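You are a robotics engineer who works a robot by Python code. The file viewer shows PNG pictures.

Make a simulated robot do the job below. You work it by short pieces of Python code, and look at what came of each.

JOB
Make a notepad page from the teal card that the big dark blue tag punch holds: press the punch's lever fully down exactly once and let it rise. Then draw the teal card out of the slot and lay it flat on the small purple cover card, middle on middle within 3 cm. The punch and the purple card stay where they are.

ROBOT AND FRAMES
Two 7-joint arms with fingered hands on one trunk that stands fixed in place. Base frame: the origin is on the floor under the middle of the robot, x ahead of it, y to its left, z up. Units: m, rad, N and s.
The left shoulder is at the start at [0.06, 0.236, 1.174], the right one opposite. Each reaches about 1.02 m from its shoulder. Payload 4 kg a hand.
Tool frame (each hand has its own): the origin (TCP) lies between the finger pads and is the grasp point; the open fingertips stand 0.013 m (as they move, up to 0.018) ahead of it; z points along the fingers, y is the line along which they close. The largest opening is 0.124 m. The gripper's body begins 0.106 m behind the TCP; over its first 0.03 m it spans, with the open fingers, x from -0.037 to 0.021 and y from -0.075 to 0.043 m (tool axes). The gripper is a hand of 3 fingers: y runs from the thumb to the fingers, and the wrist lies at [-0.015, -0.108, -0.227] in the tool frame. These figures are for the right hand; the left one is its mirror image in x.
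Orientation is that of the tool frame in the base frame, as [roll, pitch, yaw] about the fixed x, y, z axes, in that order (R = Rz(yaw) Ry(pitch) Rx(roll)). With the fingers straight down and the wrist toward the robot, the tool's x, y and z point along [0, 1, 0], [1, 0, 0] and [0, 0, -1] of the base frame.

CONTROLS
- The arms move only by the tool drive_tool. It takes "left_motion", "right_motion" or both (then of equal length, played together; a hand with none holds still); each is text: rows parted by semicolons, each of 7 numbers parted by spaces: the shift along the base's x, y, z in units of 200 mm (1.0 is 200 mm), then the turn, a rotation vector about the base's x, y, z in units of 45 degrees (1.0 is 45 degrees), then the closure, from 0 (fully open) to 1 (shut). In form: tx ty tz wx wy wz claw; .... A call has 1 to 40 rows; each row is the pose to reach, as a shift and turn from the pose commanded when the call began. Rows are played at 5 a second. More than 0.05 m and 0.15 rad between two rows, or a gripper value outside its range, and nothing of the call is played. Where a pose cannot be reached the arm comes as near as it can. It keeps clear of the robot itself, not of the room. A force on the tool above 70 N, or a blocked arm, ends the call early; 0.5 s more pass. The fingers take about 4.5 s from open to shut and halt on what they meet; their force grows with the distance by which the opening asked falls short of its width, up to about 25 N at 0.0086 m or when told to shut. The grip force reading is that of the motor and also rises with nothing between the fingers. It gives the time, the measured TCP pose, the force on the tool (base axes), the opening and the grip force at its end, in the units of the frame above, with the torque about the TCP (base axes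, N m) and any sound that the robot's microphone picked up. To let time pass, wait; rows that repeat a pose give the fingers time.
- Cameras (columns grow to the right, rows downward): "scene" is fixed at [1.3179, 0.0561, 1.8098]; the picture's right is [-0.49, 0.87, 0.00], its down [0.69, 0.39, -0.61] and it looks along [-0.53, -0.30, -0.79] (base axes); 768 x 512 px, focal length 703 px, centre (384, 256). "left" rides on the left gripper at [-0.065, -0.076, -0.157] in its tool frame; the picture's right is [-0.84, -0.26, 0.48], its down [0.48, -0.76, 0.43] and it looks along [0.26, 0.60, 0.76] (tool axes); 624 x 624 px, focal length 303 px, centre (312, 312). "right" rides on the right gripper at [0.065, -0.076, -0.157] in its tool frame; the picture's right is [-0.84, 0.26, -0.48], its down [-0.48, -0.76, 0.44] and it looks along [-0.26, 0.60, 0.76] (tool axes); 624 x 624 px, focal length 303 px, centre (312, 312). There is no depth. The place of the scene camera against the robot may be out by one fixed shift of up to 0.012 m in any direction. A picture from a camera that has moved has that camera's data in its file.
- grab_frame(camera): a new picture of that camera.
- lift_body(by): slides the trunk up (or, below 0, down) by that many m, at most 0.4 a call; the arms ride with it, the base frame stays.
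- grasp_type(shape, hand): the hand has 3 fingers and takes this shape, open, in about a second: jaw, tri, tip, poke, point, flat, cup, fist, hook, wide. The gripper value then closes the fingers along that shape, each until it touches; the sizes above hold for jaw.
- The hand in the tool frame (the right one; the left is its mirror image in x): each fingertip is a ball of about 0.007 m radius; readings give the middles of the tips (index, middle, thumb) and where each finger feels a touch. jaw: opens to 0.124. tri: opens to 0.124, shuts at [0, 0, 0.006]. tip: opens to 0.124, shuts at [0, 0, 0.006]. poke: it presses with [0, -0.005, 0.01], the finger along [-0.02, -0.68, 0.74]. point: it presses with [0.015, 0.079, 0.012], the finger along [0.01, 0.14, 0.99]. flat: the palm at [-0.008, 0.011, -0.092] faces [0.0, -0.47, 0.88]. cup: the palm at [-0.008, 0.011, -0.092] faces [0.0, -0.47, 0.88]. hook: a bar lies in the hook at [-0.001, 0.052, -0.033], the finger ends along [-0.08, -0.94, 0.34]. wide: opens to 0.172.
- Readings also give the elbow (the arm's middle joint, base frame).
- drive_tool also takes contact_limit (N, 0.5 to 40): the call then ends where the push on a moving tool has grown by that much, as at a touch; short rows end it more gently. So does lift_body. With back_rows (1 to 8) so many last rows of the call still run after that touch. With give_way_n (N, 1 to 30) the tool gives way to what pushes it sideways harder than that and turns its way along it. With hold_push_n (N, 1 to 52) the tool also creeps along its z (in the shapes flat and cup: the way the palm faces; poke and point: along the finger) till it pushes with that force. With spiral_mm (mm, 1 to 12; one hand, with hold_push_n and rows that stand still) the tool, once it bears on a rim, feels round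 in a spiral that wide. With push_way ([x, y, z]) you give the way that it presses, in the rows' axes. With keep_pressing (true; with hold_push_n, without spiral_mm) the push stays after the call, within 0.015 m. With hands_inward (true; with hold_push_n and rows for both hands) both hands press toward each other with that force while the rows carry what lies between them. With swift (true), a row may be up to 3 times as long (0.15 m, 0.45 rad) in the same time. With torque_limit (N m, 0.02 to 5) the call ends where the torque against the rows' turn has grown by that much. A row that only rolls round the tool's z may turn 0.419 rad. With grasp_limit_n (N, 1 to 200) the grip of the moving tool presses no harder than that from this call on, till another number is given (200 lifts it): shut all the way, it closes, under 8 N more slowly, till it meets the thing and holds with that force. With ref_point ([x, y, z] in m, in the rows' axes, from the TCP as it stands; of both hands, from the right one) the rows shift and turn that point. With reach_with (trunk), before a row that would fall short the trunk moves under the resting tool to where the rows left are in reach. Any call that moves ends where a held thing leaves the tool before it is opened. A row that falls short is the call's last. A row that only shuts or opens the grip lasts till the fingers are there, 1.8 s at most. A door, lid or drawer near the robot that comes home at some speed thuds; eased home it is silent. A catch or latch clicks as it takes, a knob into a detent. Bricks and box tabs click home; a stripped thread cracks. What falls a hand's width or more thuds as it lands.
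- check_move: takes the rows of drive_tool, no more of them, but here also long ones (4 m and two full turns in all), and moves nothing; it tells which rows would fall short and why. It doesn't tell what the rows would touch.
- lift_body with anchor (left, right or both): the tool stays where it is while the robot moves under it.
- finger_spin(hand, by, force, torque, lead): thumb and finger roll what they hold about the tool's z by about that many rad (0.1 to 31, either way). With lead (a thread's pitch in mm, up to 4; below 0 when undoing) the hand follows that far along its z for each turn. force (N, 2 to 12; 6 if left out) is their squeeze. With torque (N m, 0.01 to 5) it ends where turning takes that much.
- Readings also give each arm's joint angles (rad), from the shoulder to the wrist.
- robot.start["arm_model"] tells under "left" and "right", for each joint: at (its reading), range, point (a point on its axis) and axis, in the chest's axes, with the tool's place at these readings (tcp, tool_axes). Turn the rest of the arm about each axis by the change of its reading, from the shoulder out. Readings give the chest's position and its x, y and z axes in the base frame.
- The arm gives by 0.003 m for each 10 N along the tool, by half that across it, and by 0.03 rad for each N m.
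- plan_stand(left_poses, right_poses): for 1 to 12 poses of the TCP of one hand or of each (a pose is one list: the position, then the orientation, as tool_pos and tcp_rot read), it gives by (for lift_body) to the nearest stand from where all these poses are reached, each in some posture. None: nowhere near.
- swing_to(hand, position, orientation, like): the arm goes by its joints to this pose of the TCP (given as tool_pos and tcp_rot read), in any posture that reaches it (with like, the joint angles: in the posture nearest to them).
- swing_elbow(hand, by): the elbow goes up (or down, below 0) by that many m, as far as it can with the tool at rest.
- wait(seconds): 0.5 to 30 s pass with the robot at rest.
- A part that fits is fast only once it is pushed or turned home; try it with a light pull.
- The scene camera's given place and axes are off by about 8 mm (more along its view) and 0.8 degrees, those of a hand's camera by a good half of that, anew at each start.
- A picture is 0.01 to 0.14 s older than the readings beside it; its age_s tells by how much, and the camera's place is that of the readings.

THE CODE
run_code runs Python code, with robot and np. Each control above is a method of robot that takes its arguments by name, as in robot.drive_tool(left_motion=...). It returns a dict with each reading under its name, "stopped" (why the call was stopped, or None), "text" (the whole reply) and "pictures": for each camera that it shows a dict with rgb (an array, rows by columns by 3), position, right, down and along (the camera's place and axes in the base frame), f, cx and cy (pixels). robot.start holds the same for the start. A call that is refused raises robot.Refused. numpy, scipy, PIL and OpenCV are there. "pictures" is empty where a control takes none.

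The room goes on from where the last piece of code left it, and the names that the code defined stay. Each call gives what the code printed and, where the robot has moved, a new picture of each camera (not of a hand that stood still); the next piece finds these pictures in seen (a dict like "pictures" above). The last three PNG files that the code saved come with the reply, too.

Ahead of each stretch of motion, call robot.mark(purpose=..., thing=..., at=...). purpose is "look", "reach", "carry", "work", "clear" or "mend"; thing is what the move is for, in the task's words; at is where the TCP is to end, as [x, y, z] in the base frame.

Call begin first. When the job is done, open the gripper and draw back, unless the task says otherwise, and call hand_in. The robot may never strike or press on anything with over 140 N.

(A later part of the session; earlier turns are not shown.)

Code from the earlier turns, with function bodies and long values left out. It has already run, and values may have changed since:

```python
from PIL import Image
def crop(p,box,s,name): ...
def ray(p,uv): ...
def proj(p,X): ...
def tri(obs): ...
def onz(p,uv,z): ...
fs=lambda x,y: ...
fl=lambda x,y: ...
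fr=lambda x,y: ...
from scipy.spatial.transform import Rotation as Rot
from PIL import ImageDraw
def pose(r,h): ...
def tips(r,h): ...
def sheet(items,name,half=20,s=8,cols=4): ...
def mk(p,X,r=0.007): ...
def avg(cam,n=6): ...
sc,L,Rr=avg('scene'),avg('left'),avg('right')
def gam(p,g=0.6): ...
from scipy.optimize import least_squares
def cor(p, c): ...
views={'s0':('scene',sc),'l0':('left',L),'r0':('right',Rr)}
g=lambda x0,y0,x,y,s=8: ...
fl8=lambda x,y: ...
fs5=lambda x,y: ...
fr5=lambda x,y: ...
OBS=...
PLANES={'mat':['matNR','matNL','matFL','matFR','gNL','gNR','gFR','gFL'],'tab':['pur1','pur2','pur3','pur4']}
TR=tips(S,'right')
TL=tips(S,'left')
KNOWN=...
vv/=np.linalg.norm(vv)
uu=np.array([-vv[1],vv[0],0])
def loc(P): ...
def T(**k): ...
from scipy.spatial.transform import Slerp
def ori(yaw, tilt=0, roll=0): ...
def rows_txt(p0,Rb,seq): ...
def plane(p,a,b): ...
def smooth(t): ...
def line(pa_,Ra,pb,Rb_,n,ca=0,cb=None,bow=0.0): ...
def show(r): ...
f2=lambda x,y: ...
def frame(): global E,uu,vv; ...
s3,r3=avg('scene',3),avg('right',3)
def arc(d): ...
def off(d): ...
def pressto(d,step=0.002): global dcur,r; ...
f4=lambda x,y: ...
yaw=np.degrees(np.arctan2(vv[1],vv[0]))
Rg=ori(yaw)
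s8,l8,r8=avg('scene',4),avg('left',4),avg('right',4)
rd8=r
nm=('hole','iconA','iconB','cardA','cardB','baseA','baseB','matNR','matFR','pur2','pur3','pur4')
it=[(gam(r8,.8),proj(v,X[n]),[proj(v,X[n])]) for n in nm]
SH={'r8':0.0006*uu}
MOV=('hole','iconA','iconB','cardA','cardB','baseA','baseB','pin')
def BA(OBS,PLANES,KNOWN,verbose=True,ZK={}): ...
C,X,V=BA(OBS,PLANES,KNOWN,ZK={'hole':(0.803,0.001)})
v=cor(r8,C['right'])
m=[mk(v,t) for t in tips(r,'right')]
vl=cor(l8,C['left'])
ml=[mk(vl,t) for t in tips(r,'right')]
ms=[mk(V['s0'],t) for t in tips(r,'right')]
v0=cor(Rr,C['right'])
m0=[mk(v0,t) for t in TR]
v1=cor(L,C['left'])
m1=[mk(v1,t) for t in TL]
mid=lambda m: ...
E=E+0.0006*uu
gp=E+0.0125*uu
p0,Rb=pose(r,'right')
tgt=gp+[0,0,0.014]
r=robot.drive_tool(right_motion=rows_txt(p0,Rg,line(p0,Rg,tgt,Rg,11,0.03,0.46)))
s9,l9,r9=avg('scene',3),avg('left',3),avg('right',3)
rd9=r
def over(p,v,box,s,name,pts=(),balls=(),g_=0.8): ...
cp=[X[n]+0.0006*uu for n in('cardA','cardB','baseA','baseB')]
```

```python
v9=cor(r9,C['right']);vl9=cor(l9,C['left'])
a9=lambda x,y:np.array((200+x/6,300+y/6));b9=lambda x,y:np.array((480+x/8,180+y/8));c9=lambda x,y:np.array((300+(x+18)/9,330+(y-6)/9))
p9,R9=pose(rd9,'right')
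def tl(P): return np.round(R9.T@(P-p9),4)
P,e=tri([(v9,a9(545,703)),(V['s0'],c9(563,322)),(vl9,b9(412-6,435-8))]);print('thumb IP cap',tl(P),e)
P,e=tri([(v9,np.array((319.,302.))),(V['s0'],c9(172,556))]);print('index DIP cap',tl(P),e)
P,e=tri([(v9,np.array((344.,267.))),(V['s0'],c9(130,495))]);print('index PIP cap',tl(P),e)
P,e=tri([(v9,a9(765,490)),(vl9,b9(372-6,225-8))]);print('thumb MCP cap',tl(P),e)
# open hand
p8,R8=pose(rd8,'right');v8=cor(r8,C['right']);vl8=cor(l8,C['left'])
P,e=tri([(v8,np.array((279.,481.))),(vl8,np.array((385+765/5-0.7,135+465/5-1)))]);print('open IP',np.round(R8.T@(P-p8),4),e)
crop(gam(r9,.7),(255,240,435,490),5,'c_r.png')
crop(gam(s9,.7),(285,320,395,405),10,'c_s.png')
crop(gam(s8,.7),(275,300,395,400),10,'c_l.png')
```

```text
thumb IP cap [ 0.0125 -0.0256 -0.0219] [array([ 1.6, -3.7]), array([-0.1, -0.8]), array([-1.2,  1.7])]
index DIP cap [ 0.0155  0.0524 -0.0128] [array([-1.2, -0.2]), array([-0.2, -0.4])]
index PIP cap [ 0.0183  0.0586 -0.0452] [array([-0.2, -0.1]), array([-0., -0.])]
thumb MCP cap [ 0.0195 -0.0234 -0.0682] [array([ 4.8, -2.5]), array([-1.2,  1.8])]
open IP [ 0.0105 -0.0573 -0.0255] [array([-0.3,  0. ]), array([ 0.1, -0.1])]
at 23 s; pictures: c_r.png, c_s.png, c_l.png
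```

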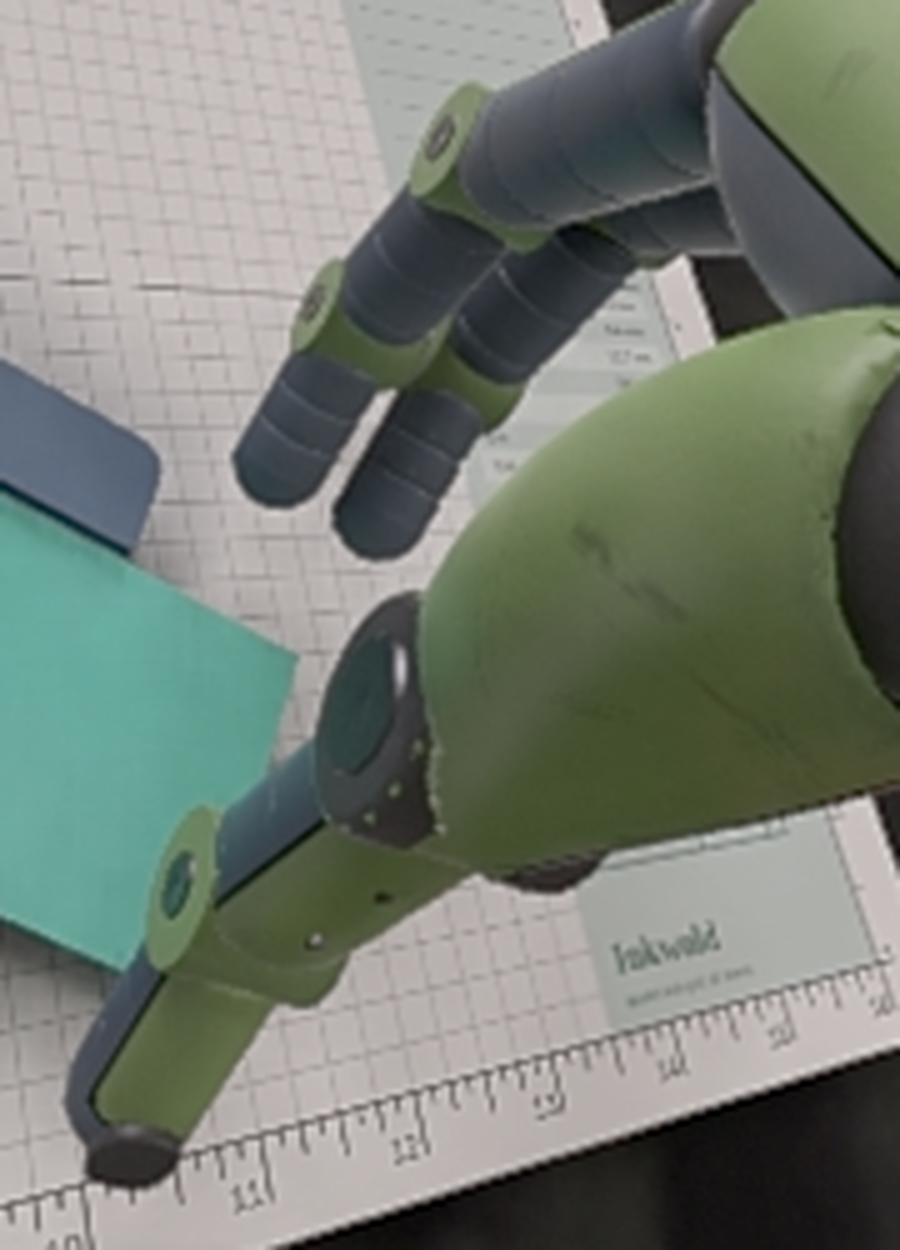

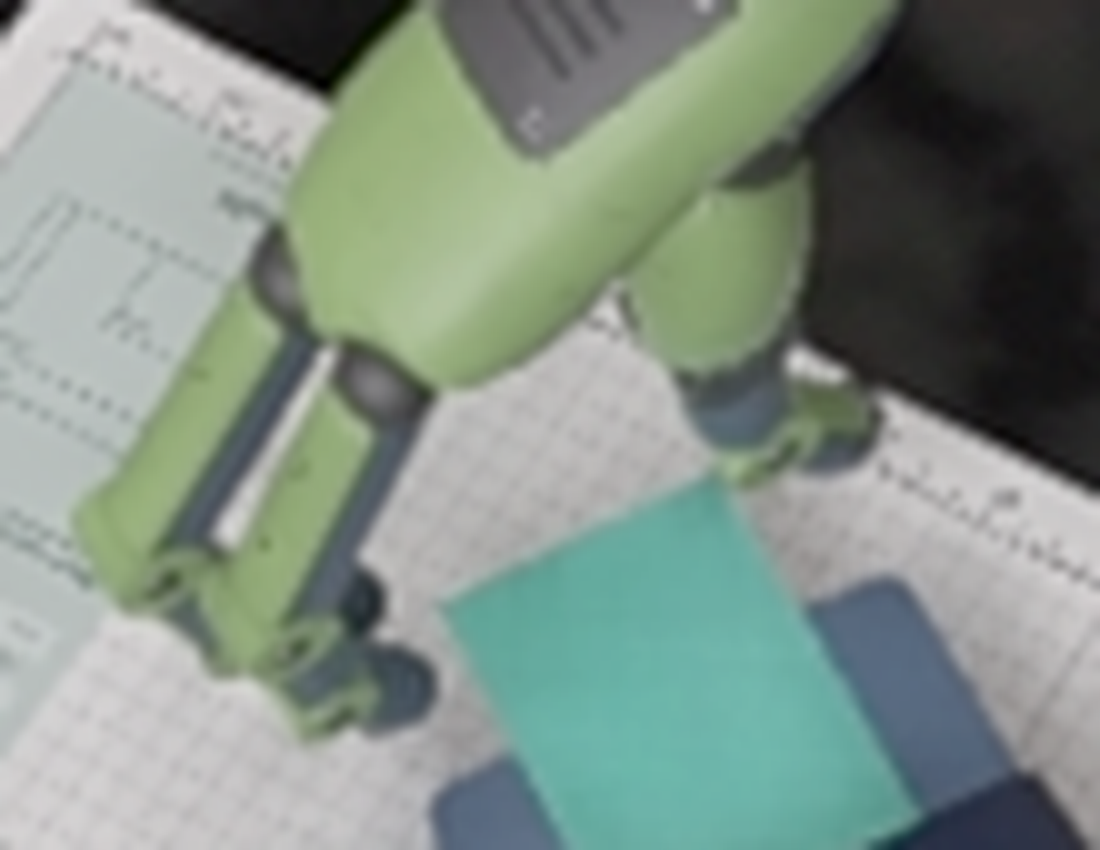

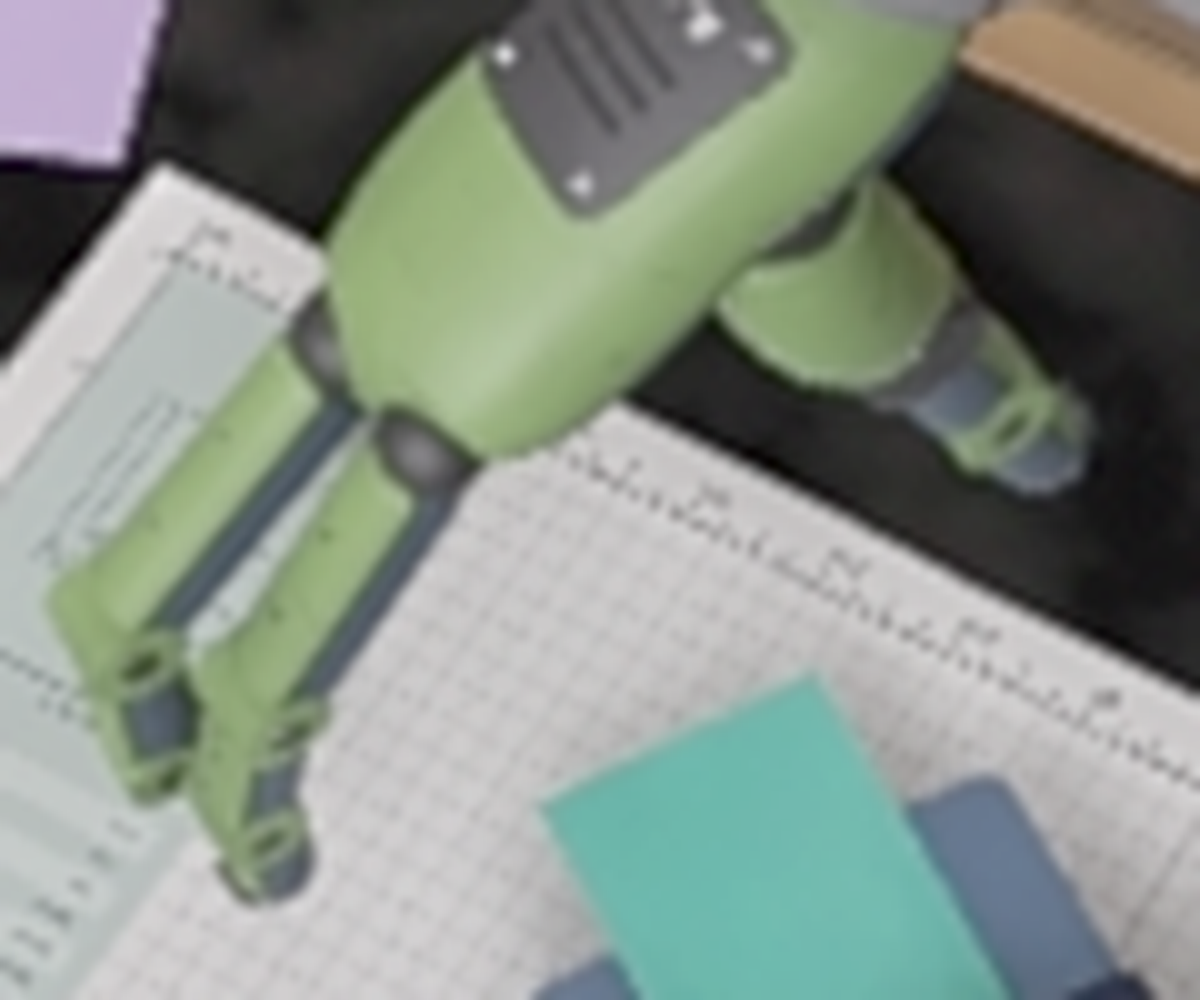

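```python
import cv2
XM={n:X[n]+(0.0006*uu if n in MOV else 0) for n in X}
def subpix(p,uv,w=4):
    gimg=cv2.cvtColor(p['rgb'],cv2.COLOR_RGB2GRAY).astype(np.float32)
    c=np.array([[uv]],np.float32)-0.5
    return cv2.cornerSubPix(gimg,c,(w,w),(-1,-1),(3,50,0.001))[0,0]+0.5
def pnp(p,rd,obs):
    def res(c): return np.r_[np.ravel([proj(cor(p,C['right']+c),XM[n])-uv for n,uv in obs.items()])/0.4,c/np.r_[[.003]*3,[.01]*3]]
    s=least_squares(res,np.zeros(6),x_scale=0.01,loss='soft_l1',f_scale=2)
    va,vb=cor(p,C['right']),cor(p,C['right']+s.x)
    A=np.array([va['right'],va['down'],va['along']]).T;B=np.array([vb['right'],vb['down'],vb['along']]).T
    f=lambda P:vb['position']+B@A.T@(P-va['position'])
    print({n:np.round(proj(vb,XM[n])-uv,1).tolist() for n,uv in obs.items()})
    print('tcp err',np.round(f(np.array(rd['right_tool_pos']))-rd['right_tool_pos'],4),'rot',np.round(Rot.from_matrix(B@A.T).as_rotvec(),4))
    print('tips',[loc(f(t)).tolist() for t in tips(rd,'right')]);return vb,f
o9={'hole':(132.7,289.3),'cardB':a9(689,428),'baseA':a9(322,737),'baseB':a9(488,298),'matNR':subpix(r9,(444,446)),'matFR':subpix(r9,(361,201)),'pur1':subpix(r9,(448,441),3),'pur2':subpix(r9,(470,414)),'pur3':subpix(r9,(516,484)),'pur4':subpix(r9,(499,523))}
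o9['matNR']=subpix(r9,(444,446),3)
vb,f=pnp(r9,rd9,o9)
sheet([(r9,uv,[uv]) for uv in o9.values()]+[(r9,proj(vb,XM[n]),[proj(vb,XM[n])]) for n in('iconA','iconB','gNR')],'tips.png',half=12,s=10)
Rg2=ori(yaw,-1)
print(robot.check_move(right_motion=rows_txt(np.zeros(3),Rg,[(np.array([0,0,-0.02]),Rg2,0.46),(np.array([0,0,-0.02])-0.06*uu,Rg2,0.46)]))['text'])
```

```text
{'hole': [0.0, 0.5], 'cardB': [-0.0, -0.2], 'baseA': [-0.1, -0.3], 'baseB': [0.1, -0.4], 'matNR': [2.4, -0.0], 'matFR': [-0.0, -0.1], 'pur1': [-0.4, 1.5], 'pur2': [-0.6, -0.9], 'pur3': [-0.1, -0.3], 'pur4': [0.1, 0.9]}
tcp err [0.0013 0.0004 0.0016] rot [-0.0062 -0.0009 -0.0015]
tips [[0.0207, 0.0381, 0.7947], [0.0049, 0.0382, 0.7948], [0.0135, -0.0433, 0.792]]
every row is in reach
right fingertips at the last pose, as now bent (base frame): [[0.875, -0.332, 0.772], [0.867, -0.347, 0.772], [0.802, -0.297, 0.772]]
at 23 s; pictures: scene, tips.png
```

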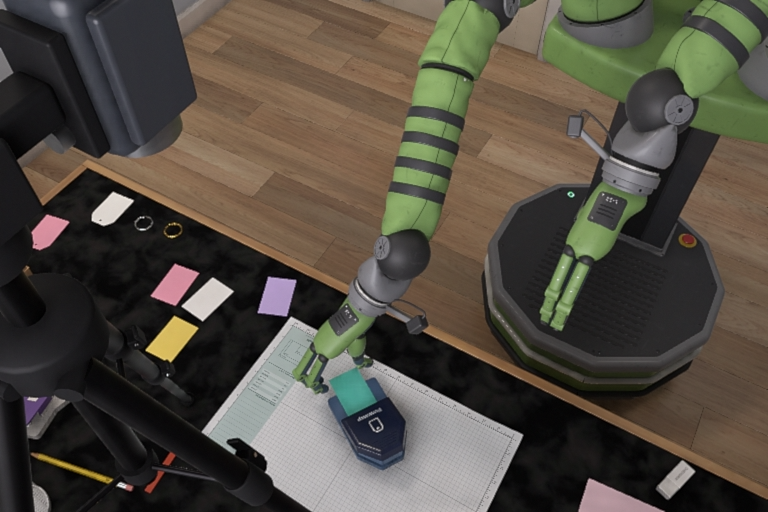

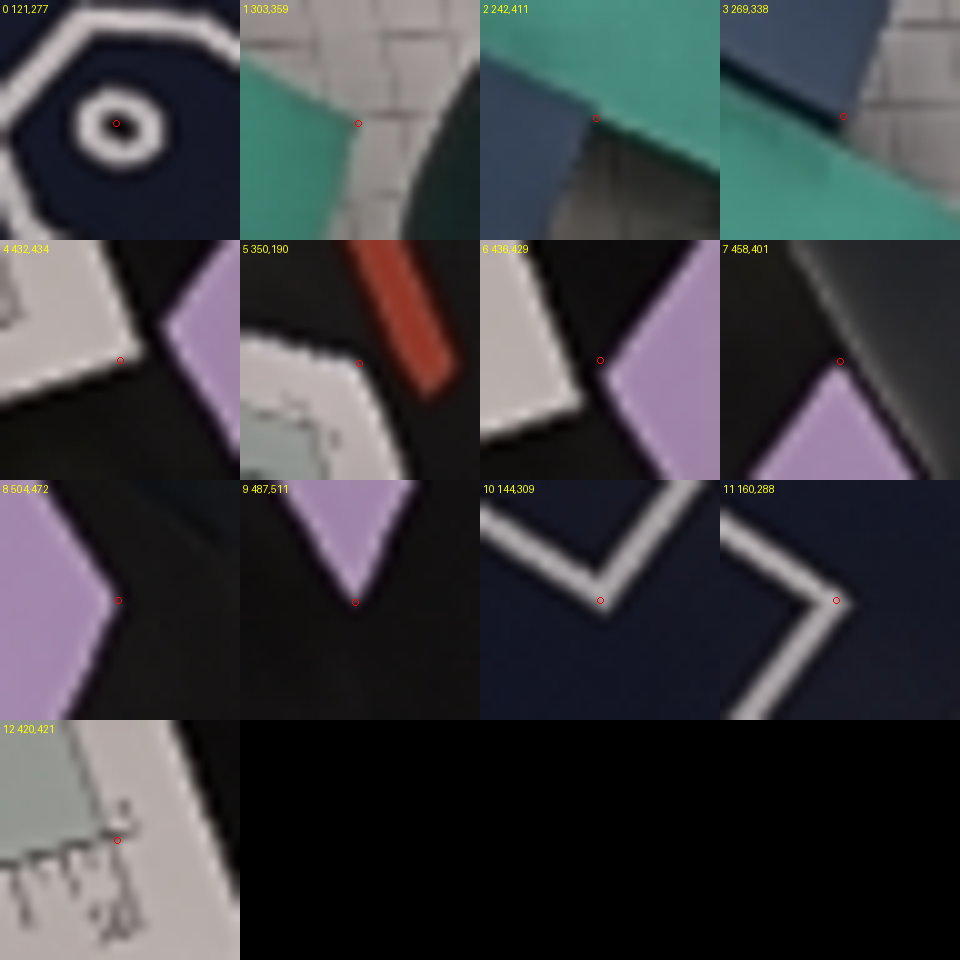

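```python
Rg2=ori(yaw,-1.5)
h=0.0022*vv-0.0005*uu
sl=Slerp([0,1],Rot.from_matrix([Rg,Rg2]))
seq=[(h*s+[0,0,-dz],sl(s).as_matrix(),0.46) for s,dz in((.3,.004),(.65,.008),(1,.012),(1,.0155),(1,.018),(1,.0195),(1,.0205),(1,.0215),(1,.0225),(1,.0235))]
robot.mark(purpose='reach',thing='the teal card',at=[float(gp[0]),float(gp[1]),0.776])
r=robot.drive_tool(right_motion=rows_txt(np.zeros(3),Rg,seq),contact_limit=2.0);show(r);print([loc(t) for t in tips(r,'right')])
s10,l10,r10=avg('scene',3),avg('left',3),avg('right',3);rd10=r
over(r10,cor(r10,C['right']),(200,300,380,490),6,'c_r.png',cp,tips(r,'right'))
over(l10,cor(l10,C['left']),(480,180,600,290),8,'c_l.png')
over(s10,V['s0'],(300,330,410,420),9,'c_s.png')
```

```text
stopped stopped in row 10 (right hand): the force on the tool changed by as much as was asked; the commanded pose now lies on the row's line, as far along as the tool got
t 25.4
right_tool_pos [0.8711, -0.2701, 0.7767]
right_tcp_rot [-3.125, 0.003, 1.028]
right_force [-1.1, 0.2, 1.9]
right_torque [-0.03, -0.08, -0.04]
right_width 0.0665
right_grasp_force 0.1
right_shape jaw
right_fingertips [[0.0079, 0.0402, 0.0047], [-0.0085, 0.0412, 0.0055], [0.0001, -0.0422, 0.0061]]
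right_touch [[0.0124, 0.0404, 0.0134], None, None]
right_joint angles [0.075, 1.374, 0.012, 0.862, 1.887, -0.595, -1.794]
right_elbow [0.4574, -0.2786, 1.203]
right joints allow a turn about the tool's z of [0.524, -0.698]
chest position [0.0025, -0.0007, 1.1748]
["stopped in row 10 (right hand): the force on the tool changed by as much as was asked; the commanded pose now lies on the row's line, as far along as the tool got"]
[array([0.0196, 0.0425, 0.7713]), array([0.0032, 0.0435, 0.7705]), array([ 0.0118, -0.0399,  0.7713])]
at 25 s; pictures: scene, right, c_r.png, c_l.png, c_s.png
```

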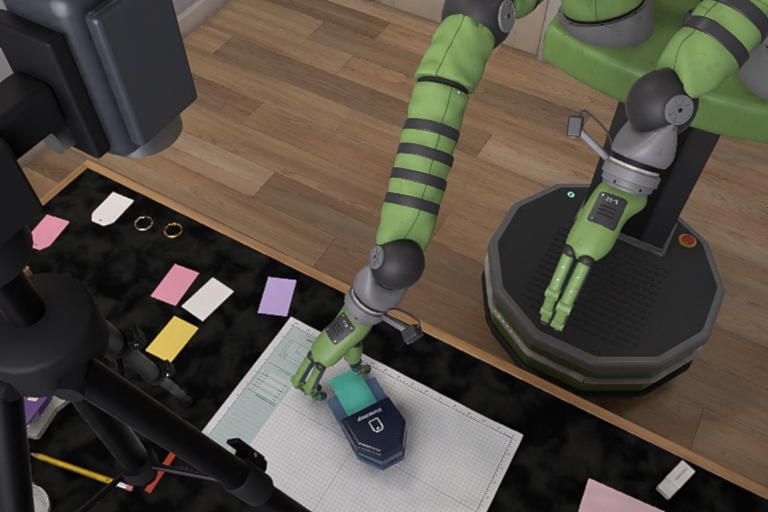

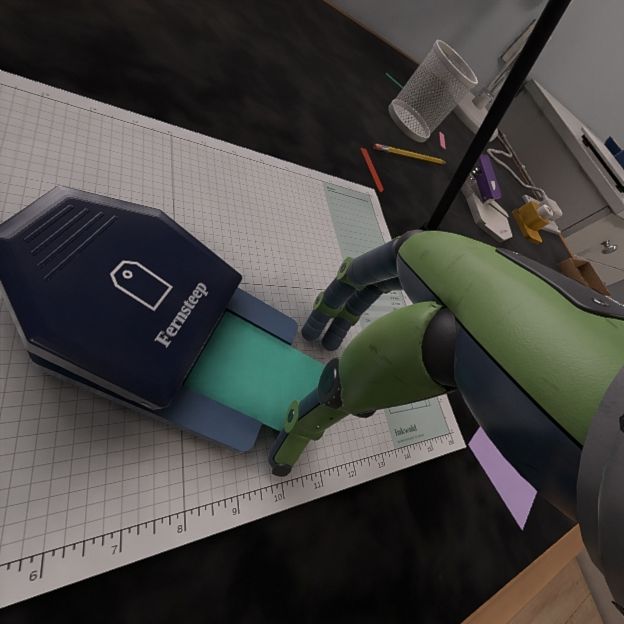

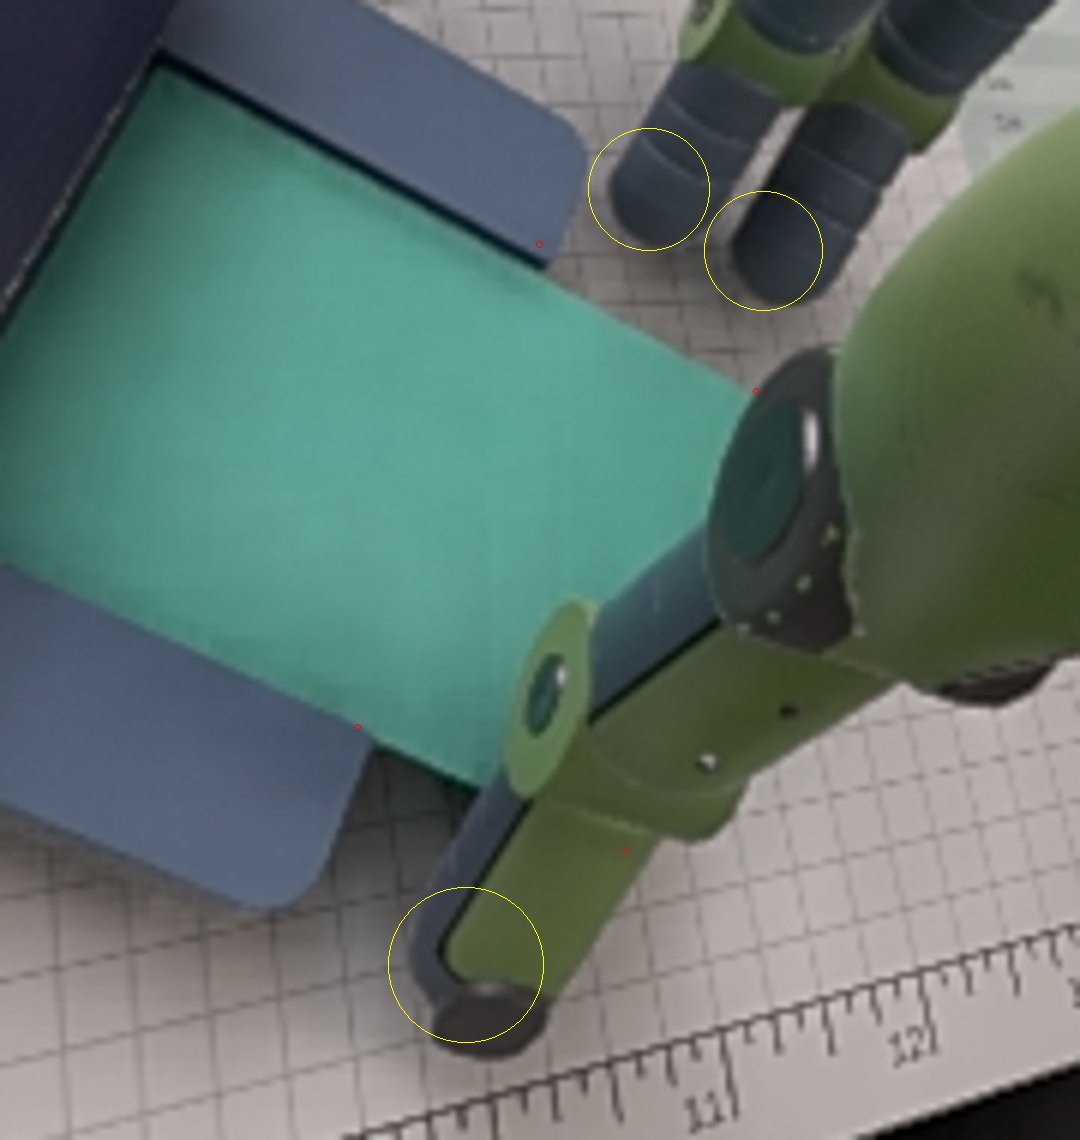

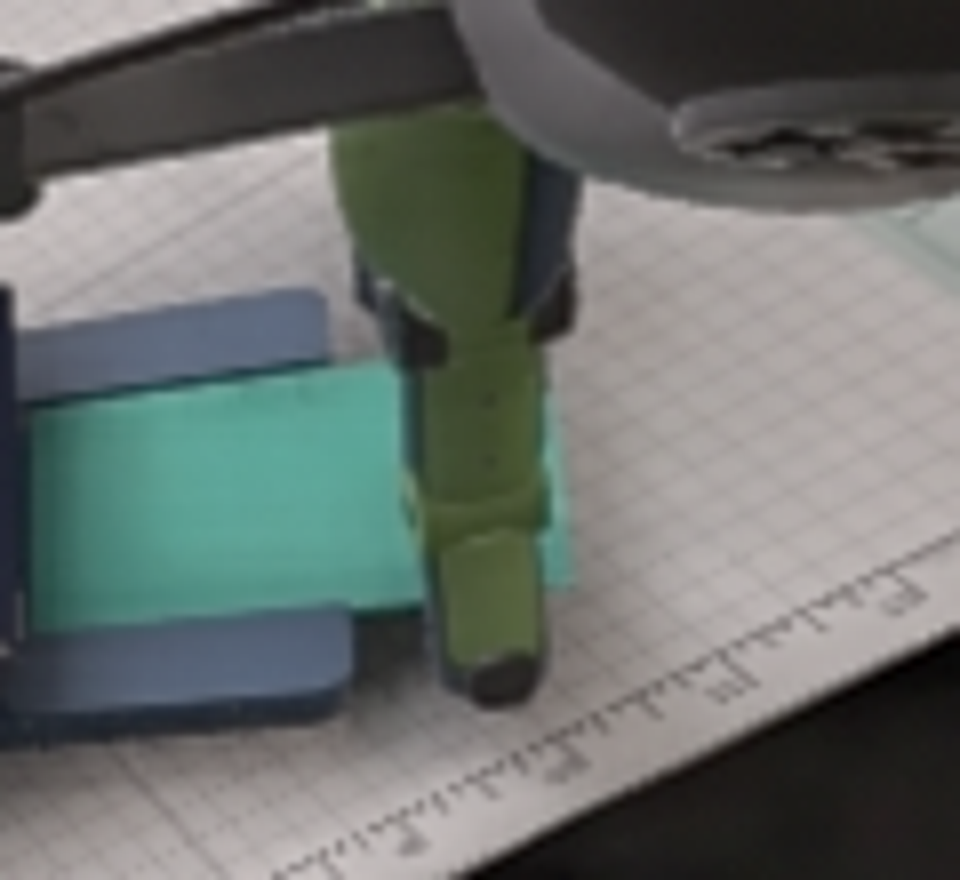

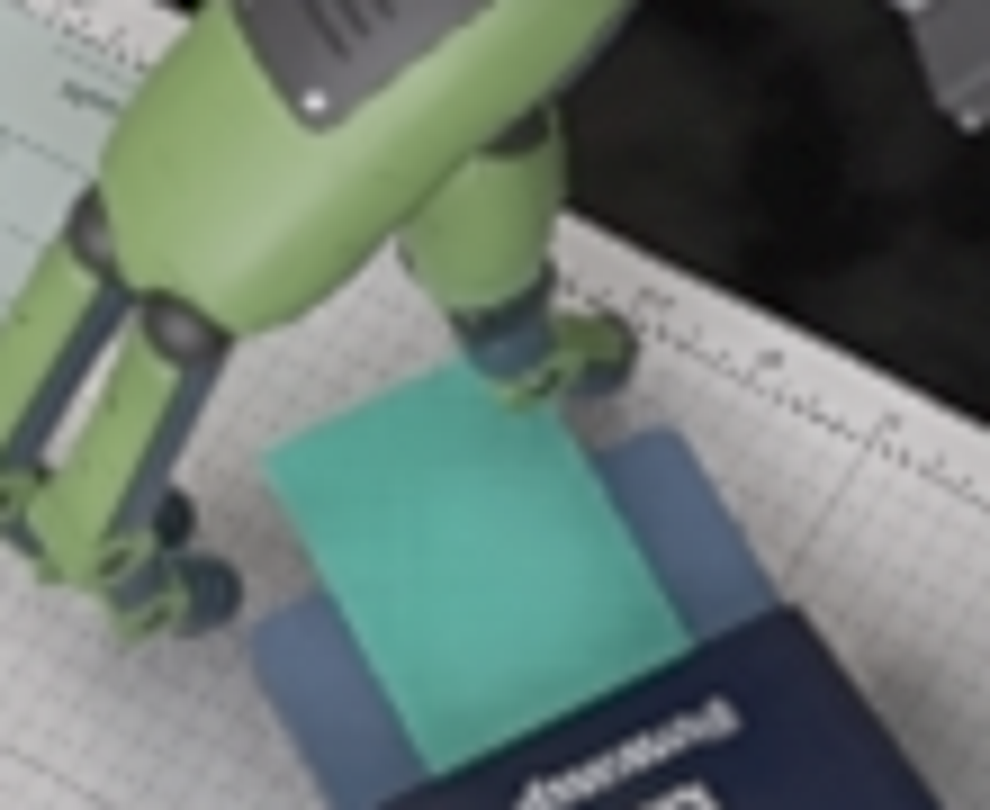

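```python
o10={'hole':subpix(r10,(128,274),2),'baseA':a9(374,741),'baseB':a9(547,260),'matNR':(467,448),'matFR':subpix(r10,(374,190)),'pur1':(468.5,444),'pur4':subpix(r10,(523,530))}
vb,f=pnp(r10,rd10,o10)
sheet([(r10,uv,[uv]) for uv in o10.values()]+[(r10,proj(vb,XM[n]),[proj(vb,XM[n])]) for n in('iconA','iconB','gNR')],'tips.png',half=12,s=10)
for n,a in(('index',a9(664,190)),('middle',a9(783,252)),('thumb',a9(485,962))): print(n,loc(onz(vb,a,0.7715)))
for n,a in(('index',(208,592)),('middle',(163,520)),('thumb',(603,355)),('cardB',(262,457))): print('scene',n,loc(onz(V['s0'],(300+a[0]/9,330+a[1]/9),0.7718)))
```

```text
{'hole': [-0.2, 0.4], 'baseA': [0.1, -0.4], 'baseB': [0.8, -0.3], 'matNR': [-0.2, -0.2], 'matFR': [-0.3, -0.3], 'pur1': [-0.8, -0.0], 'pur4': [0.3, 1.1]}
tcp err [0.0011 0.002  0.0013] rot [-0.0029 -0.0011 -0.0011]
tips [[0.0218, 0.0424, 0.7727], [0.0054, 0.0434, 0.772], [0.0141, -0.04, 0.7725]]
index [0.0196 0.0442 0.7715]
middle [0.0027 0.0449 0.7715]
thumb [ 0.012  -0.039   0.7715]
scene index [0.0196 0.0452 0.7718]
scene middle [0.0031 0.046  0.7718]
scene thumb [ 0.0125 -0.0379  0.7718]
scene cardB [6.000e-04 2.510e-02 7.718e-01]
at 25 s; pictures: tips.png
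```

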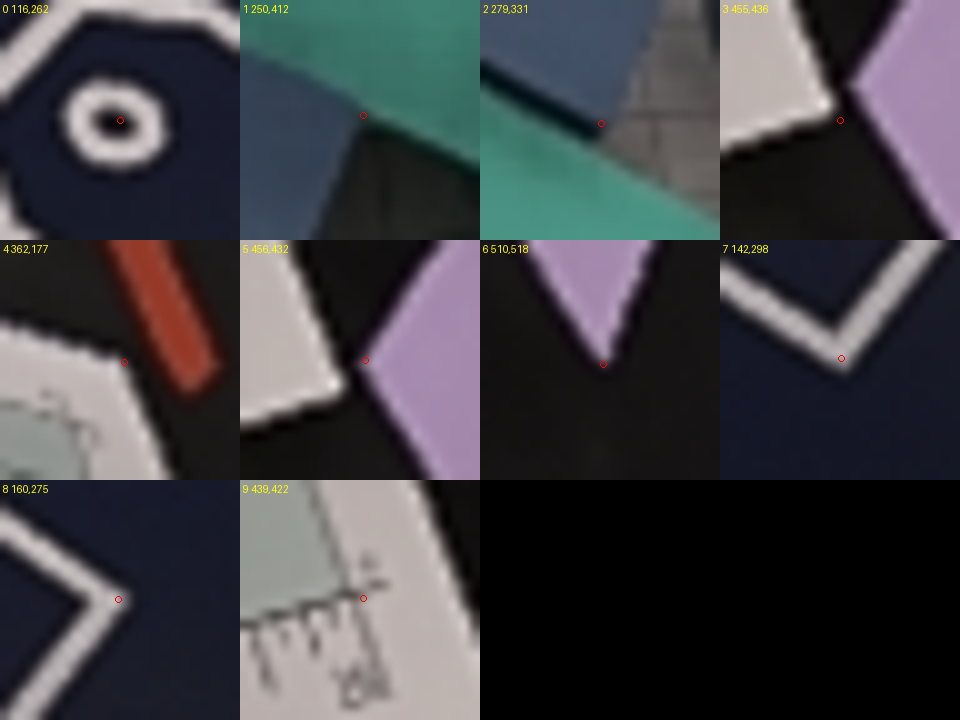

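```python
h=-0.0028*vv+0.0008*uu
seq=[(h*s+[0,0,dz],Rg2,c) for s,dz,c in((.2,.0011,.46),(.7,.0011,.49),(1,.0011,.52),(1,.0011,.545))]
r=robot.drive_tool(right_motion=rows_txt(np.zeros(3),Rg2,seq),grasp_limit_n=4);show(r);print([loc(t) for t in tips(r,'right')])
def look(n=3):
    global sN,lN,rN
    sN,lN,rN=avg('scene',n),avg('left',n),avg('right',n)
    over(rN,None,(200,300,380,490),6,'c_r.png')
    over(lN,None,(480,180,600,290),8,'c_l.png')
    over(sN,None,(300,330,410,420),9,'c_s.png')
look()
```

```text
stopped None
t 27.1
right_tool_pos [0.8677, -0.2683, 0.7773]
right_tcp_rot [-3.122, 0.003, 1.03]
right_force [-0.8, 0.7, 0.3]
right_torque [-0.01, -0.01, 0.0]
right_width 0.0555
right_grasp_force 0.0
right_shape jaw
right_fingertips [[0.0076, 0.0349, 0.0054], [-0.0096, 0.0352, 0.0051], [-0.0001, -0.0367, 0.0066]]
right_joint angles [0.072, 1.365, 0.007, 0.883, 1.881, -0.593, -1.78]
right_elbow [0.4553, -0.2791, 1.2048]
right joints allow a turn about the tool's z of [0.524, -0.698]
chest position [0.0027, -0.0007, 1.1748]
[]
[array([0.0191, 0.0333, 0.7712]), array([0.002 , 0.0336, 0.7715]), array([ 0.0113, -0.0383,  0.7714])]
at 27 s; pictures: scene, right, c_r.png, c_l.png, c_s.png
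```

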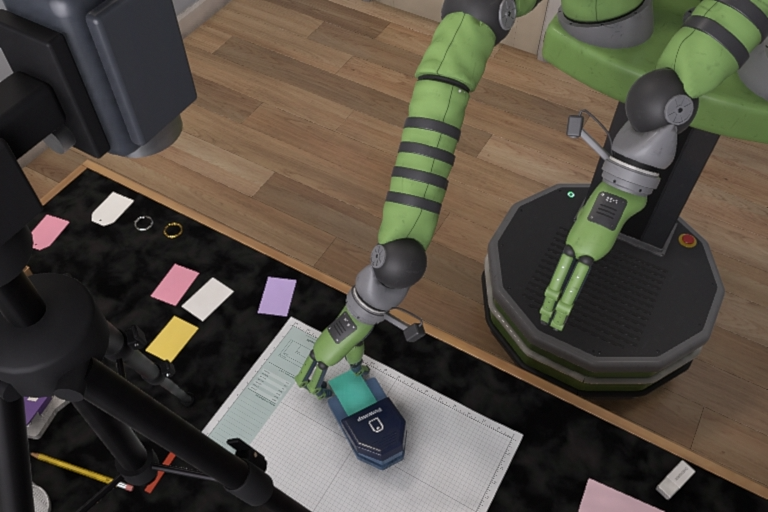

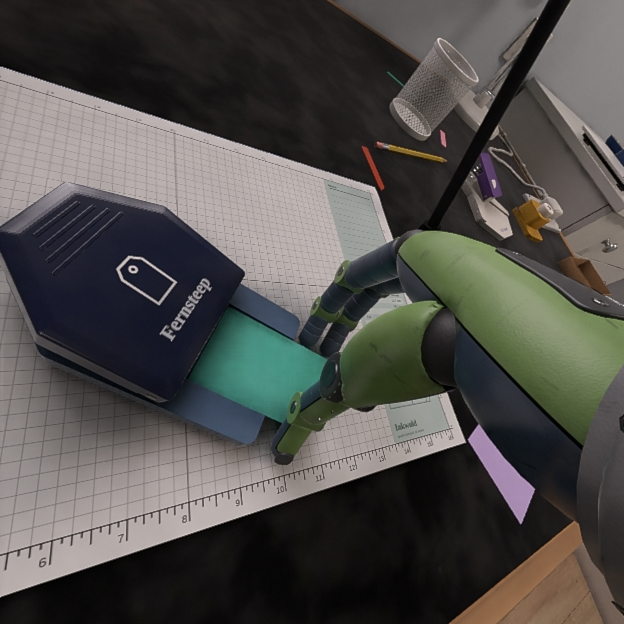

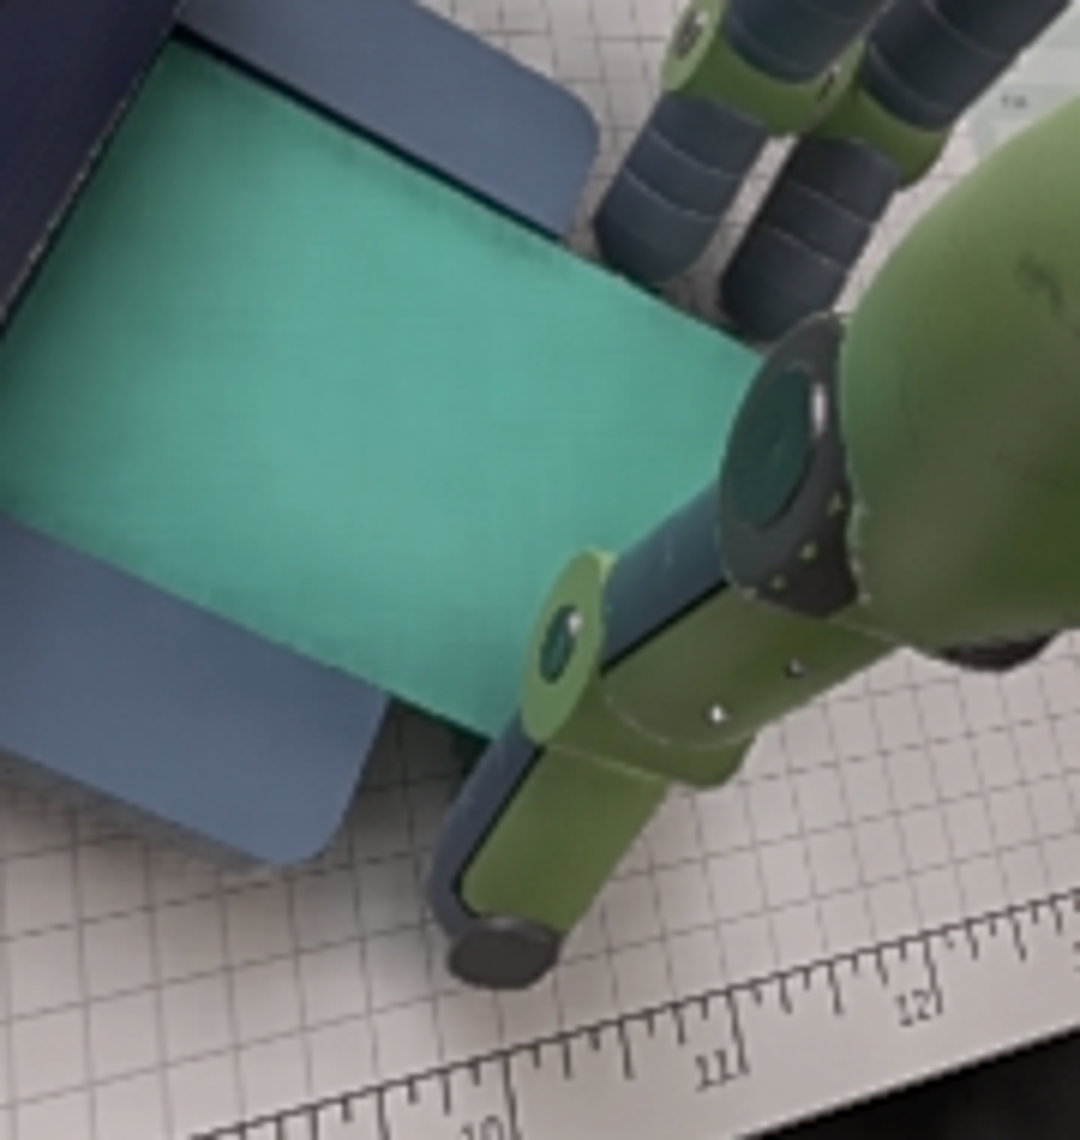

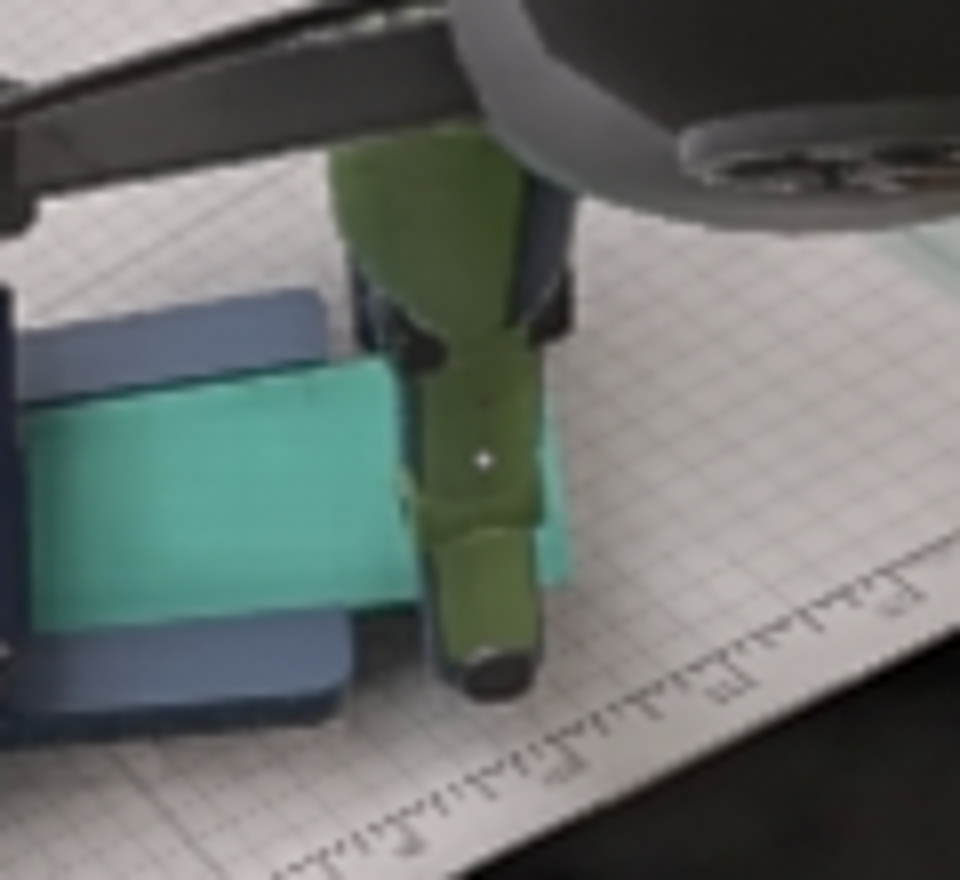

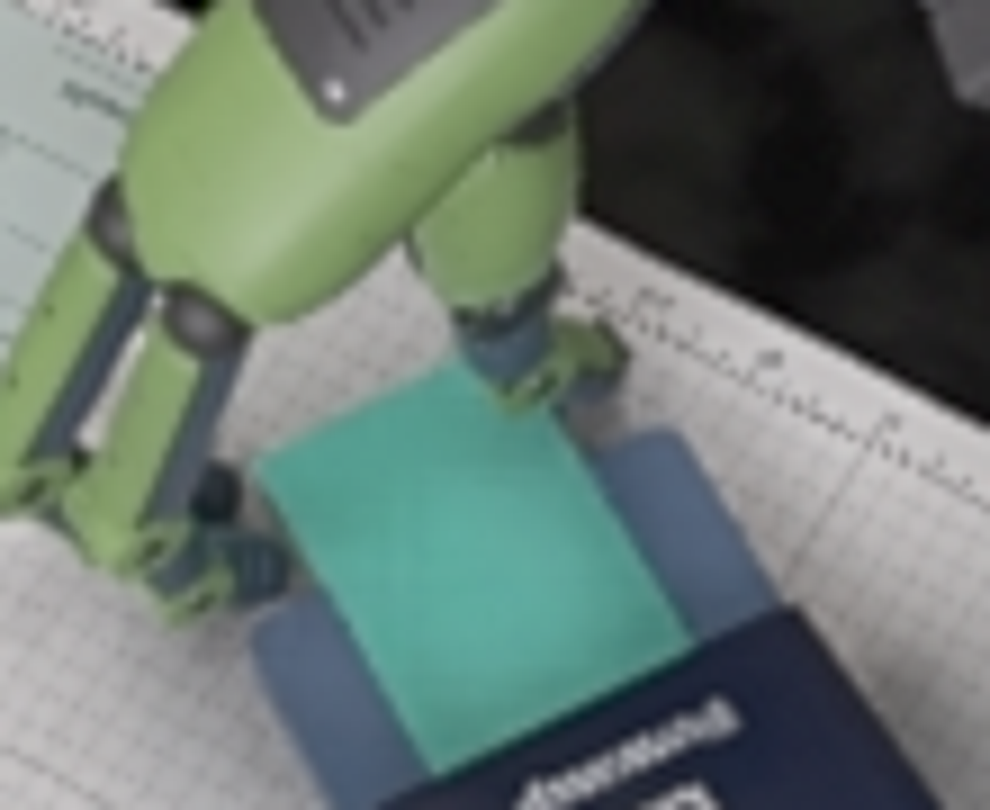

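```python
h=-0.0014*vv
seq=[(h*s,Rg2,c) for s,c in((.7,.545),(1,.57),(1,.60),(1,.63),(1,.66),(1,.69))]
r=robot.drive_tool(right_motion=rows_txt(np.zeros(3),Rg2,seq),grasp_limit_n=4);show(r);print([loc(t) for t in tips(r,'right')])
look(2)
```

```text
stopped None
t 29.1
right_tool_pos [0.8666, -0.2665, 0.7767]
right_tcp_rot [-3.118, 0.002, 1.028]
right_force [-1.5, 0.3, -0.1]
right_mean force [0.05, 0.15, 0.66]
right_torque [0.0, 0.04, -0.07]
right_width 0.0367
right_grasp_force 2.9
right_shape jaw
right_fingertips [[0.0083, 0.0251, 0.0048], [-0.0091, 0.0255, 0.0044], [-0.0006, -0.024, 0.0079]]
right_touch [None, None, [0.001, -0.0245, 0.0144]]
right_joint angles [0.068, 1.36, 0.005, 0.894, 1.878, -0.592, -1.77]
right_elbow [0.4571, -0.275, 1.2077]
right joints allow a turn about the tool's z of [0.524, -0.698]
chest position [0.0026, -0.0007, 1.1748]
[]
[array([0.0208, 0.0216, 0.7713]), array([0.0034, 0.022 , 0.7717]), array([ 0.0119, -0.0275,  0.7694])]
at 29 s; pictures: scene, right, c_r.png, c_l.png, c_s.png
```

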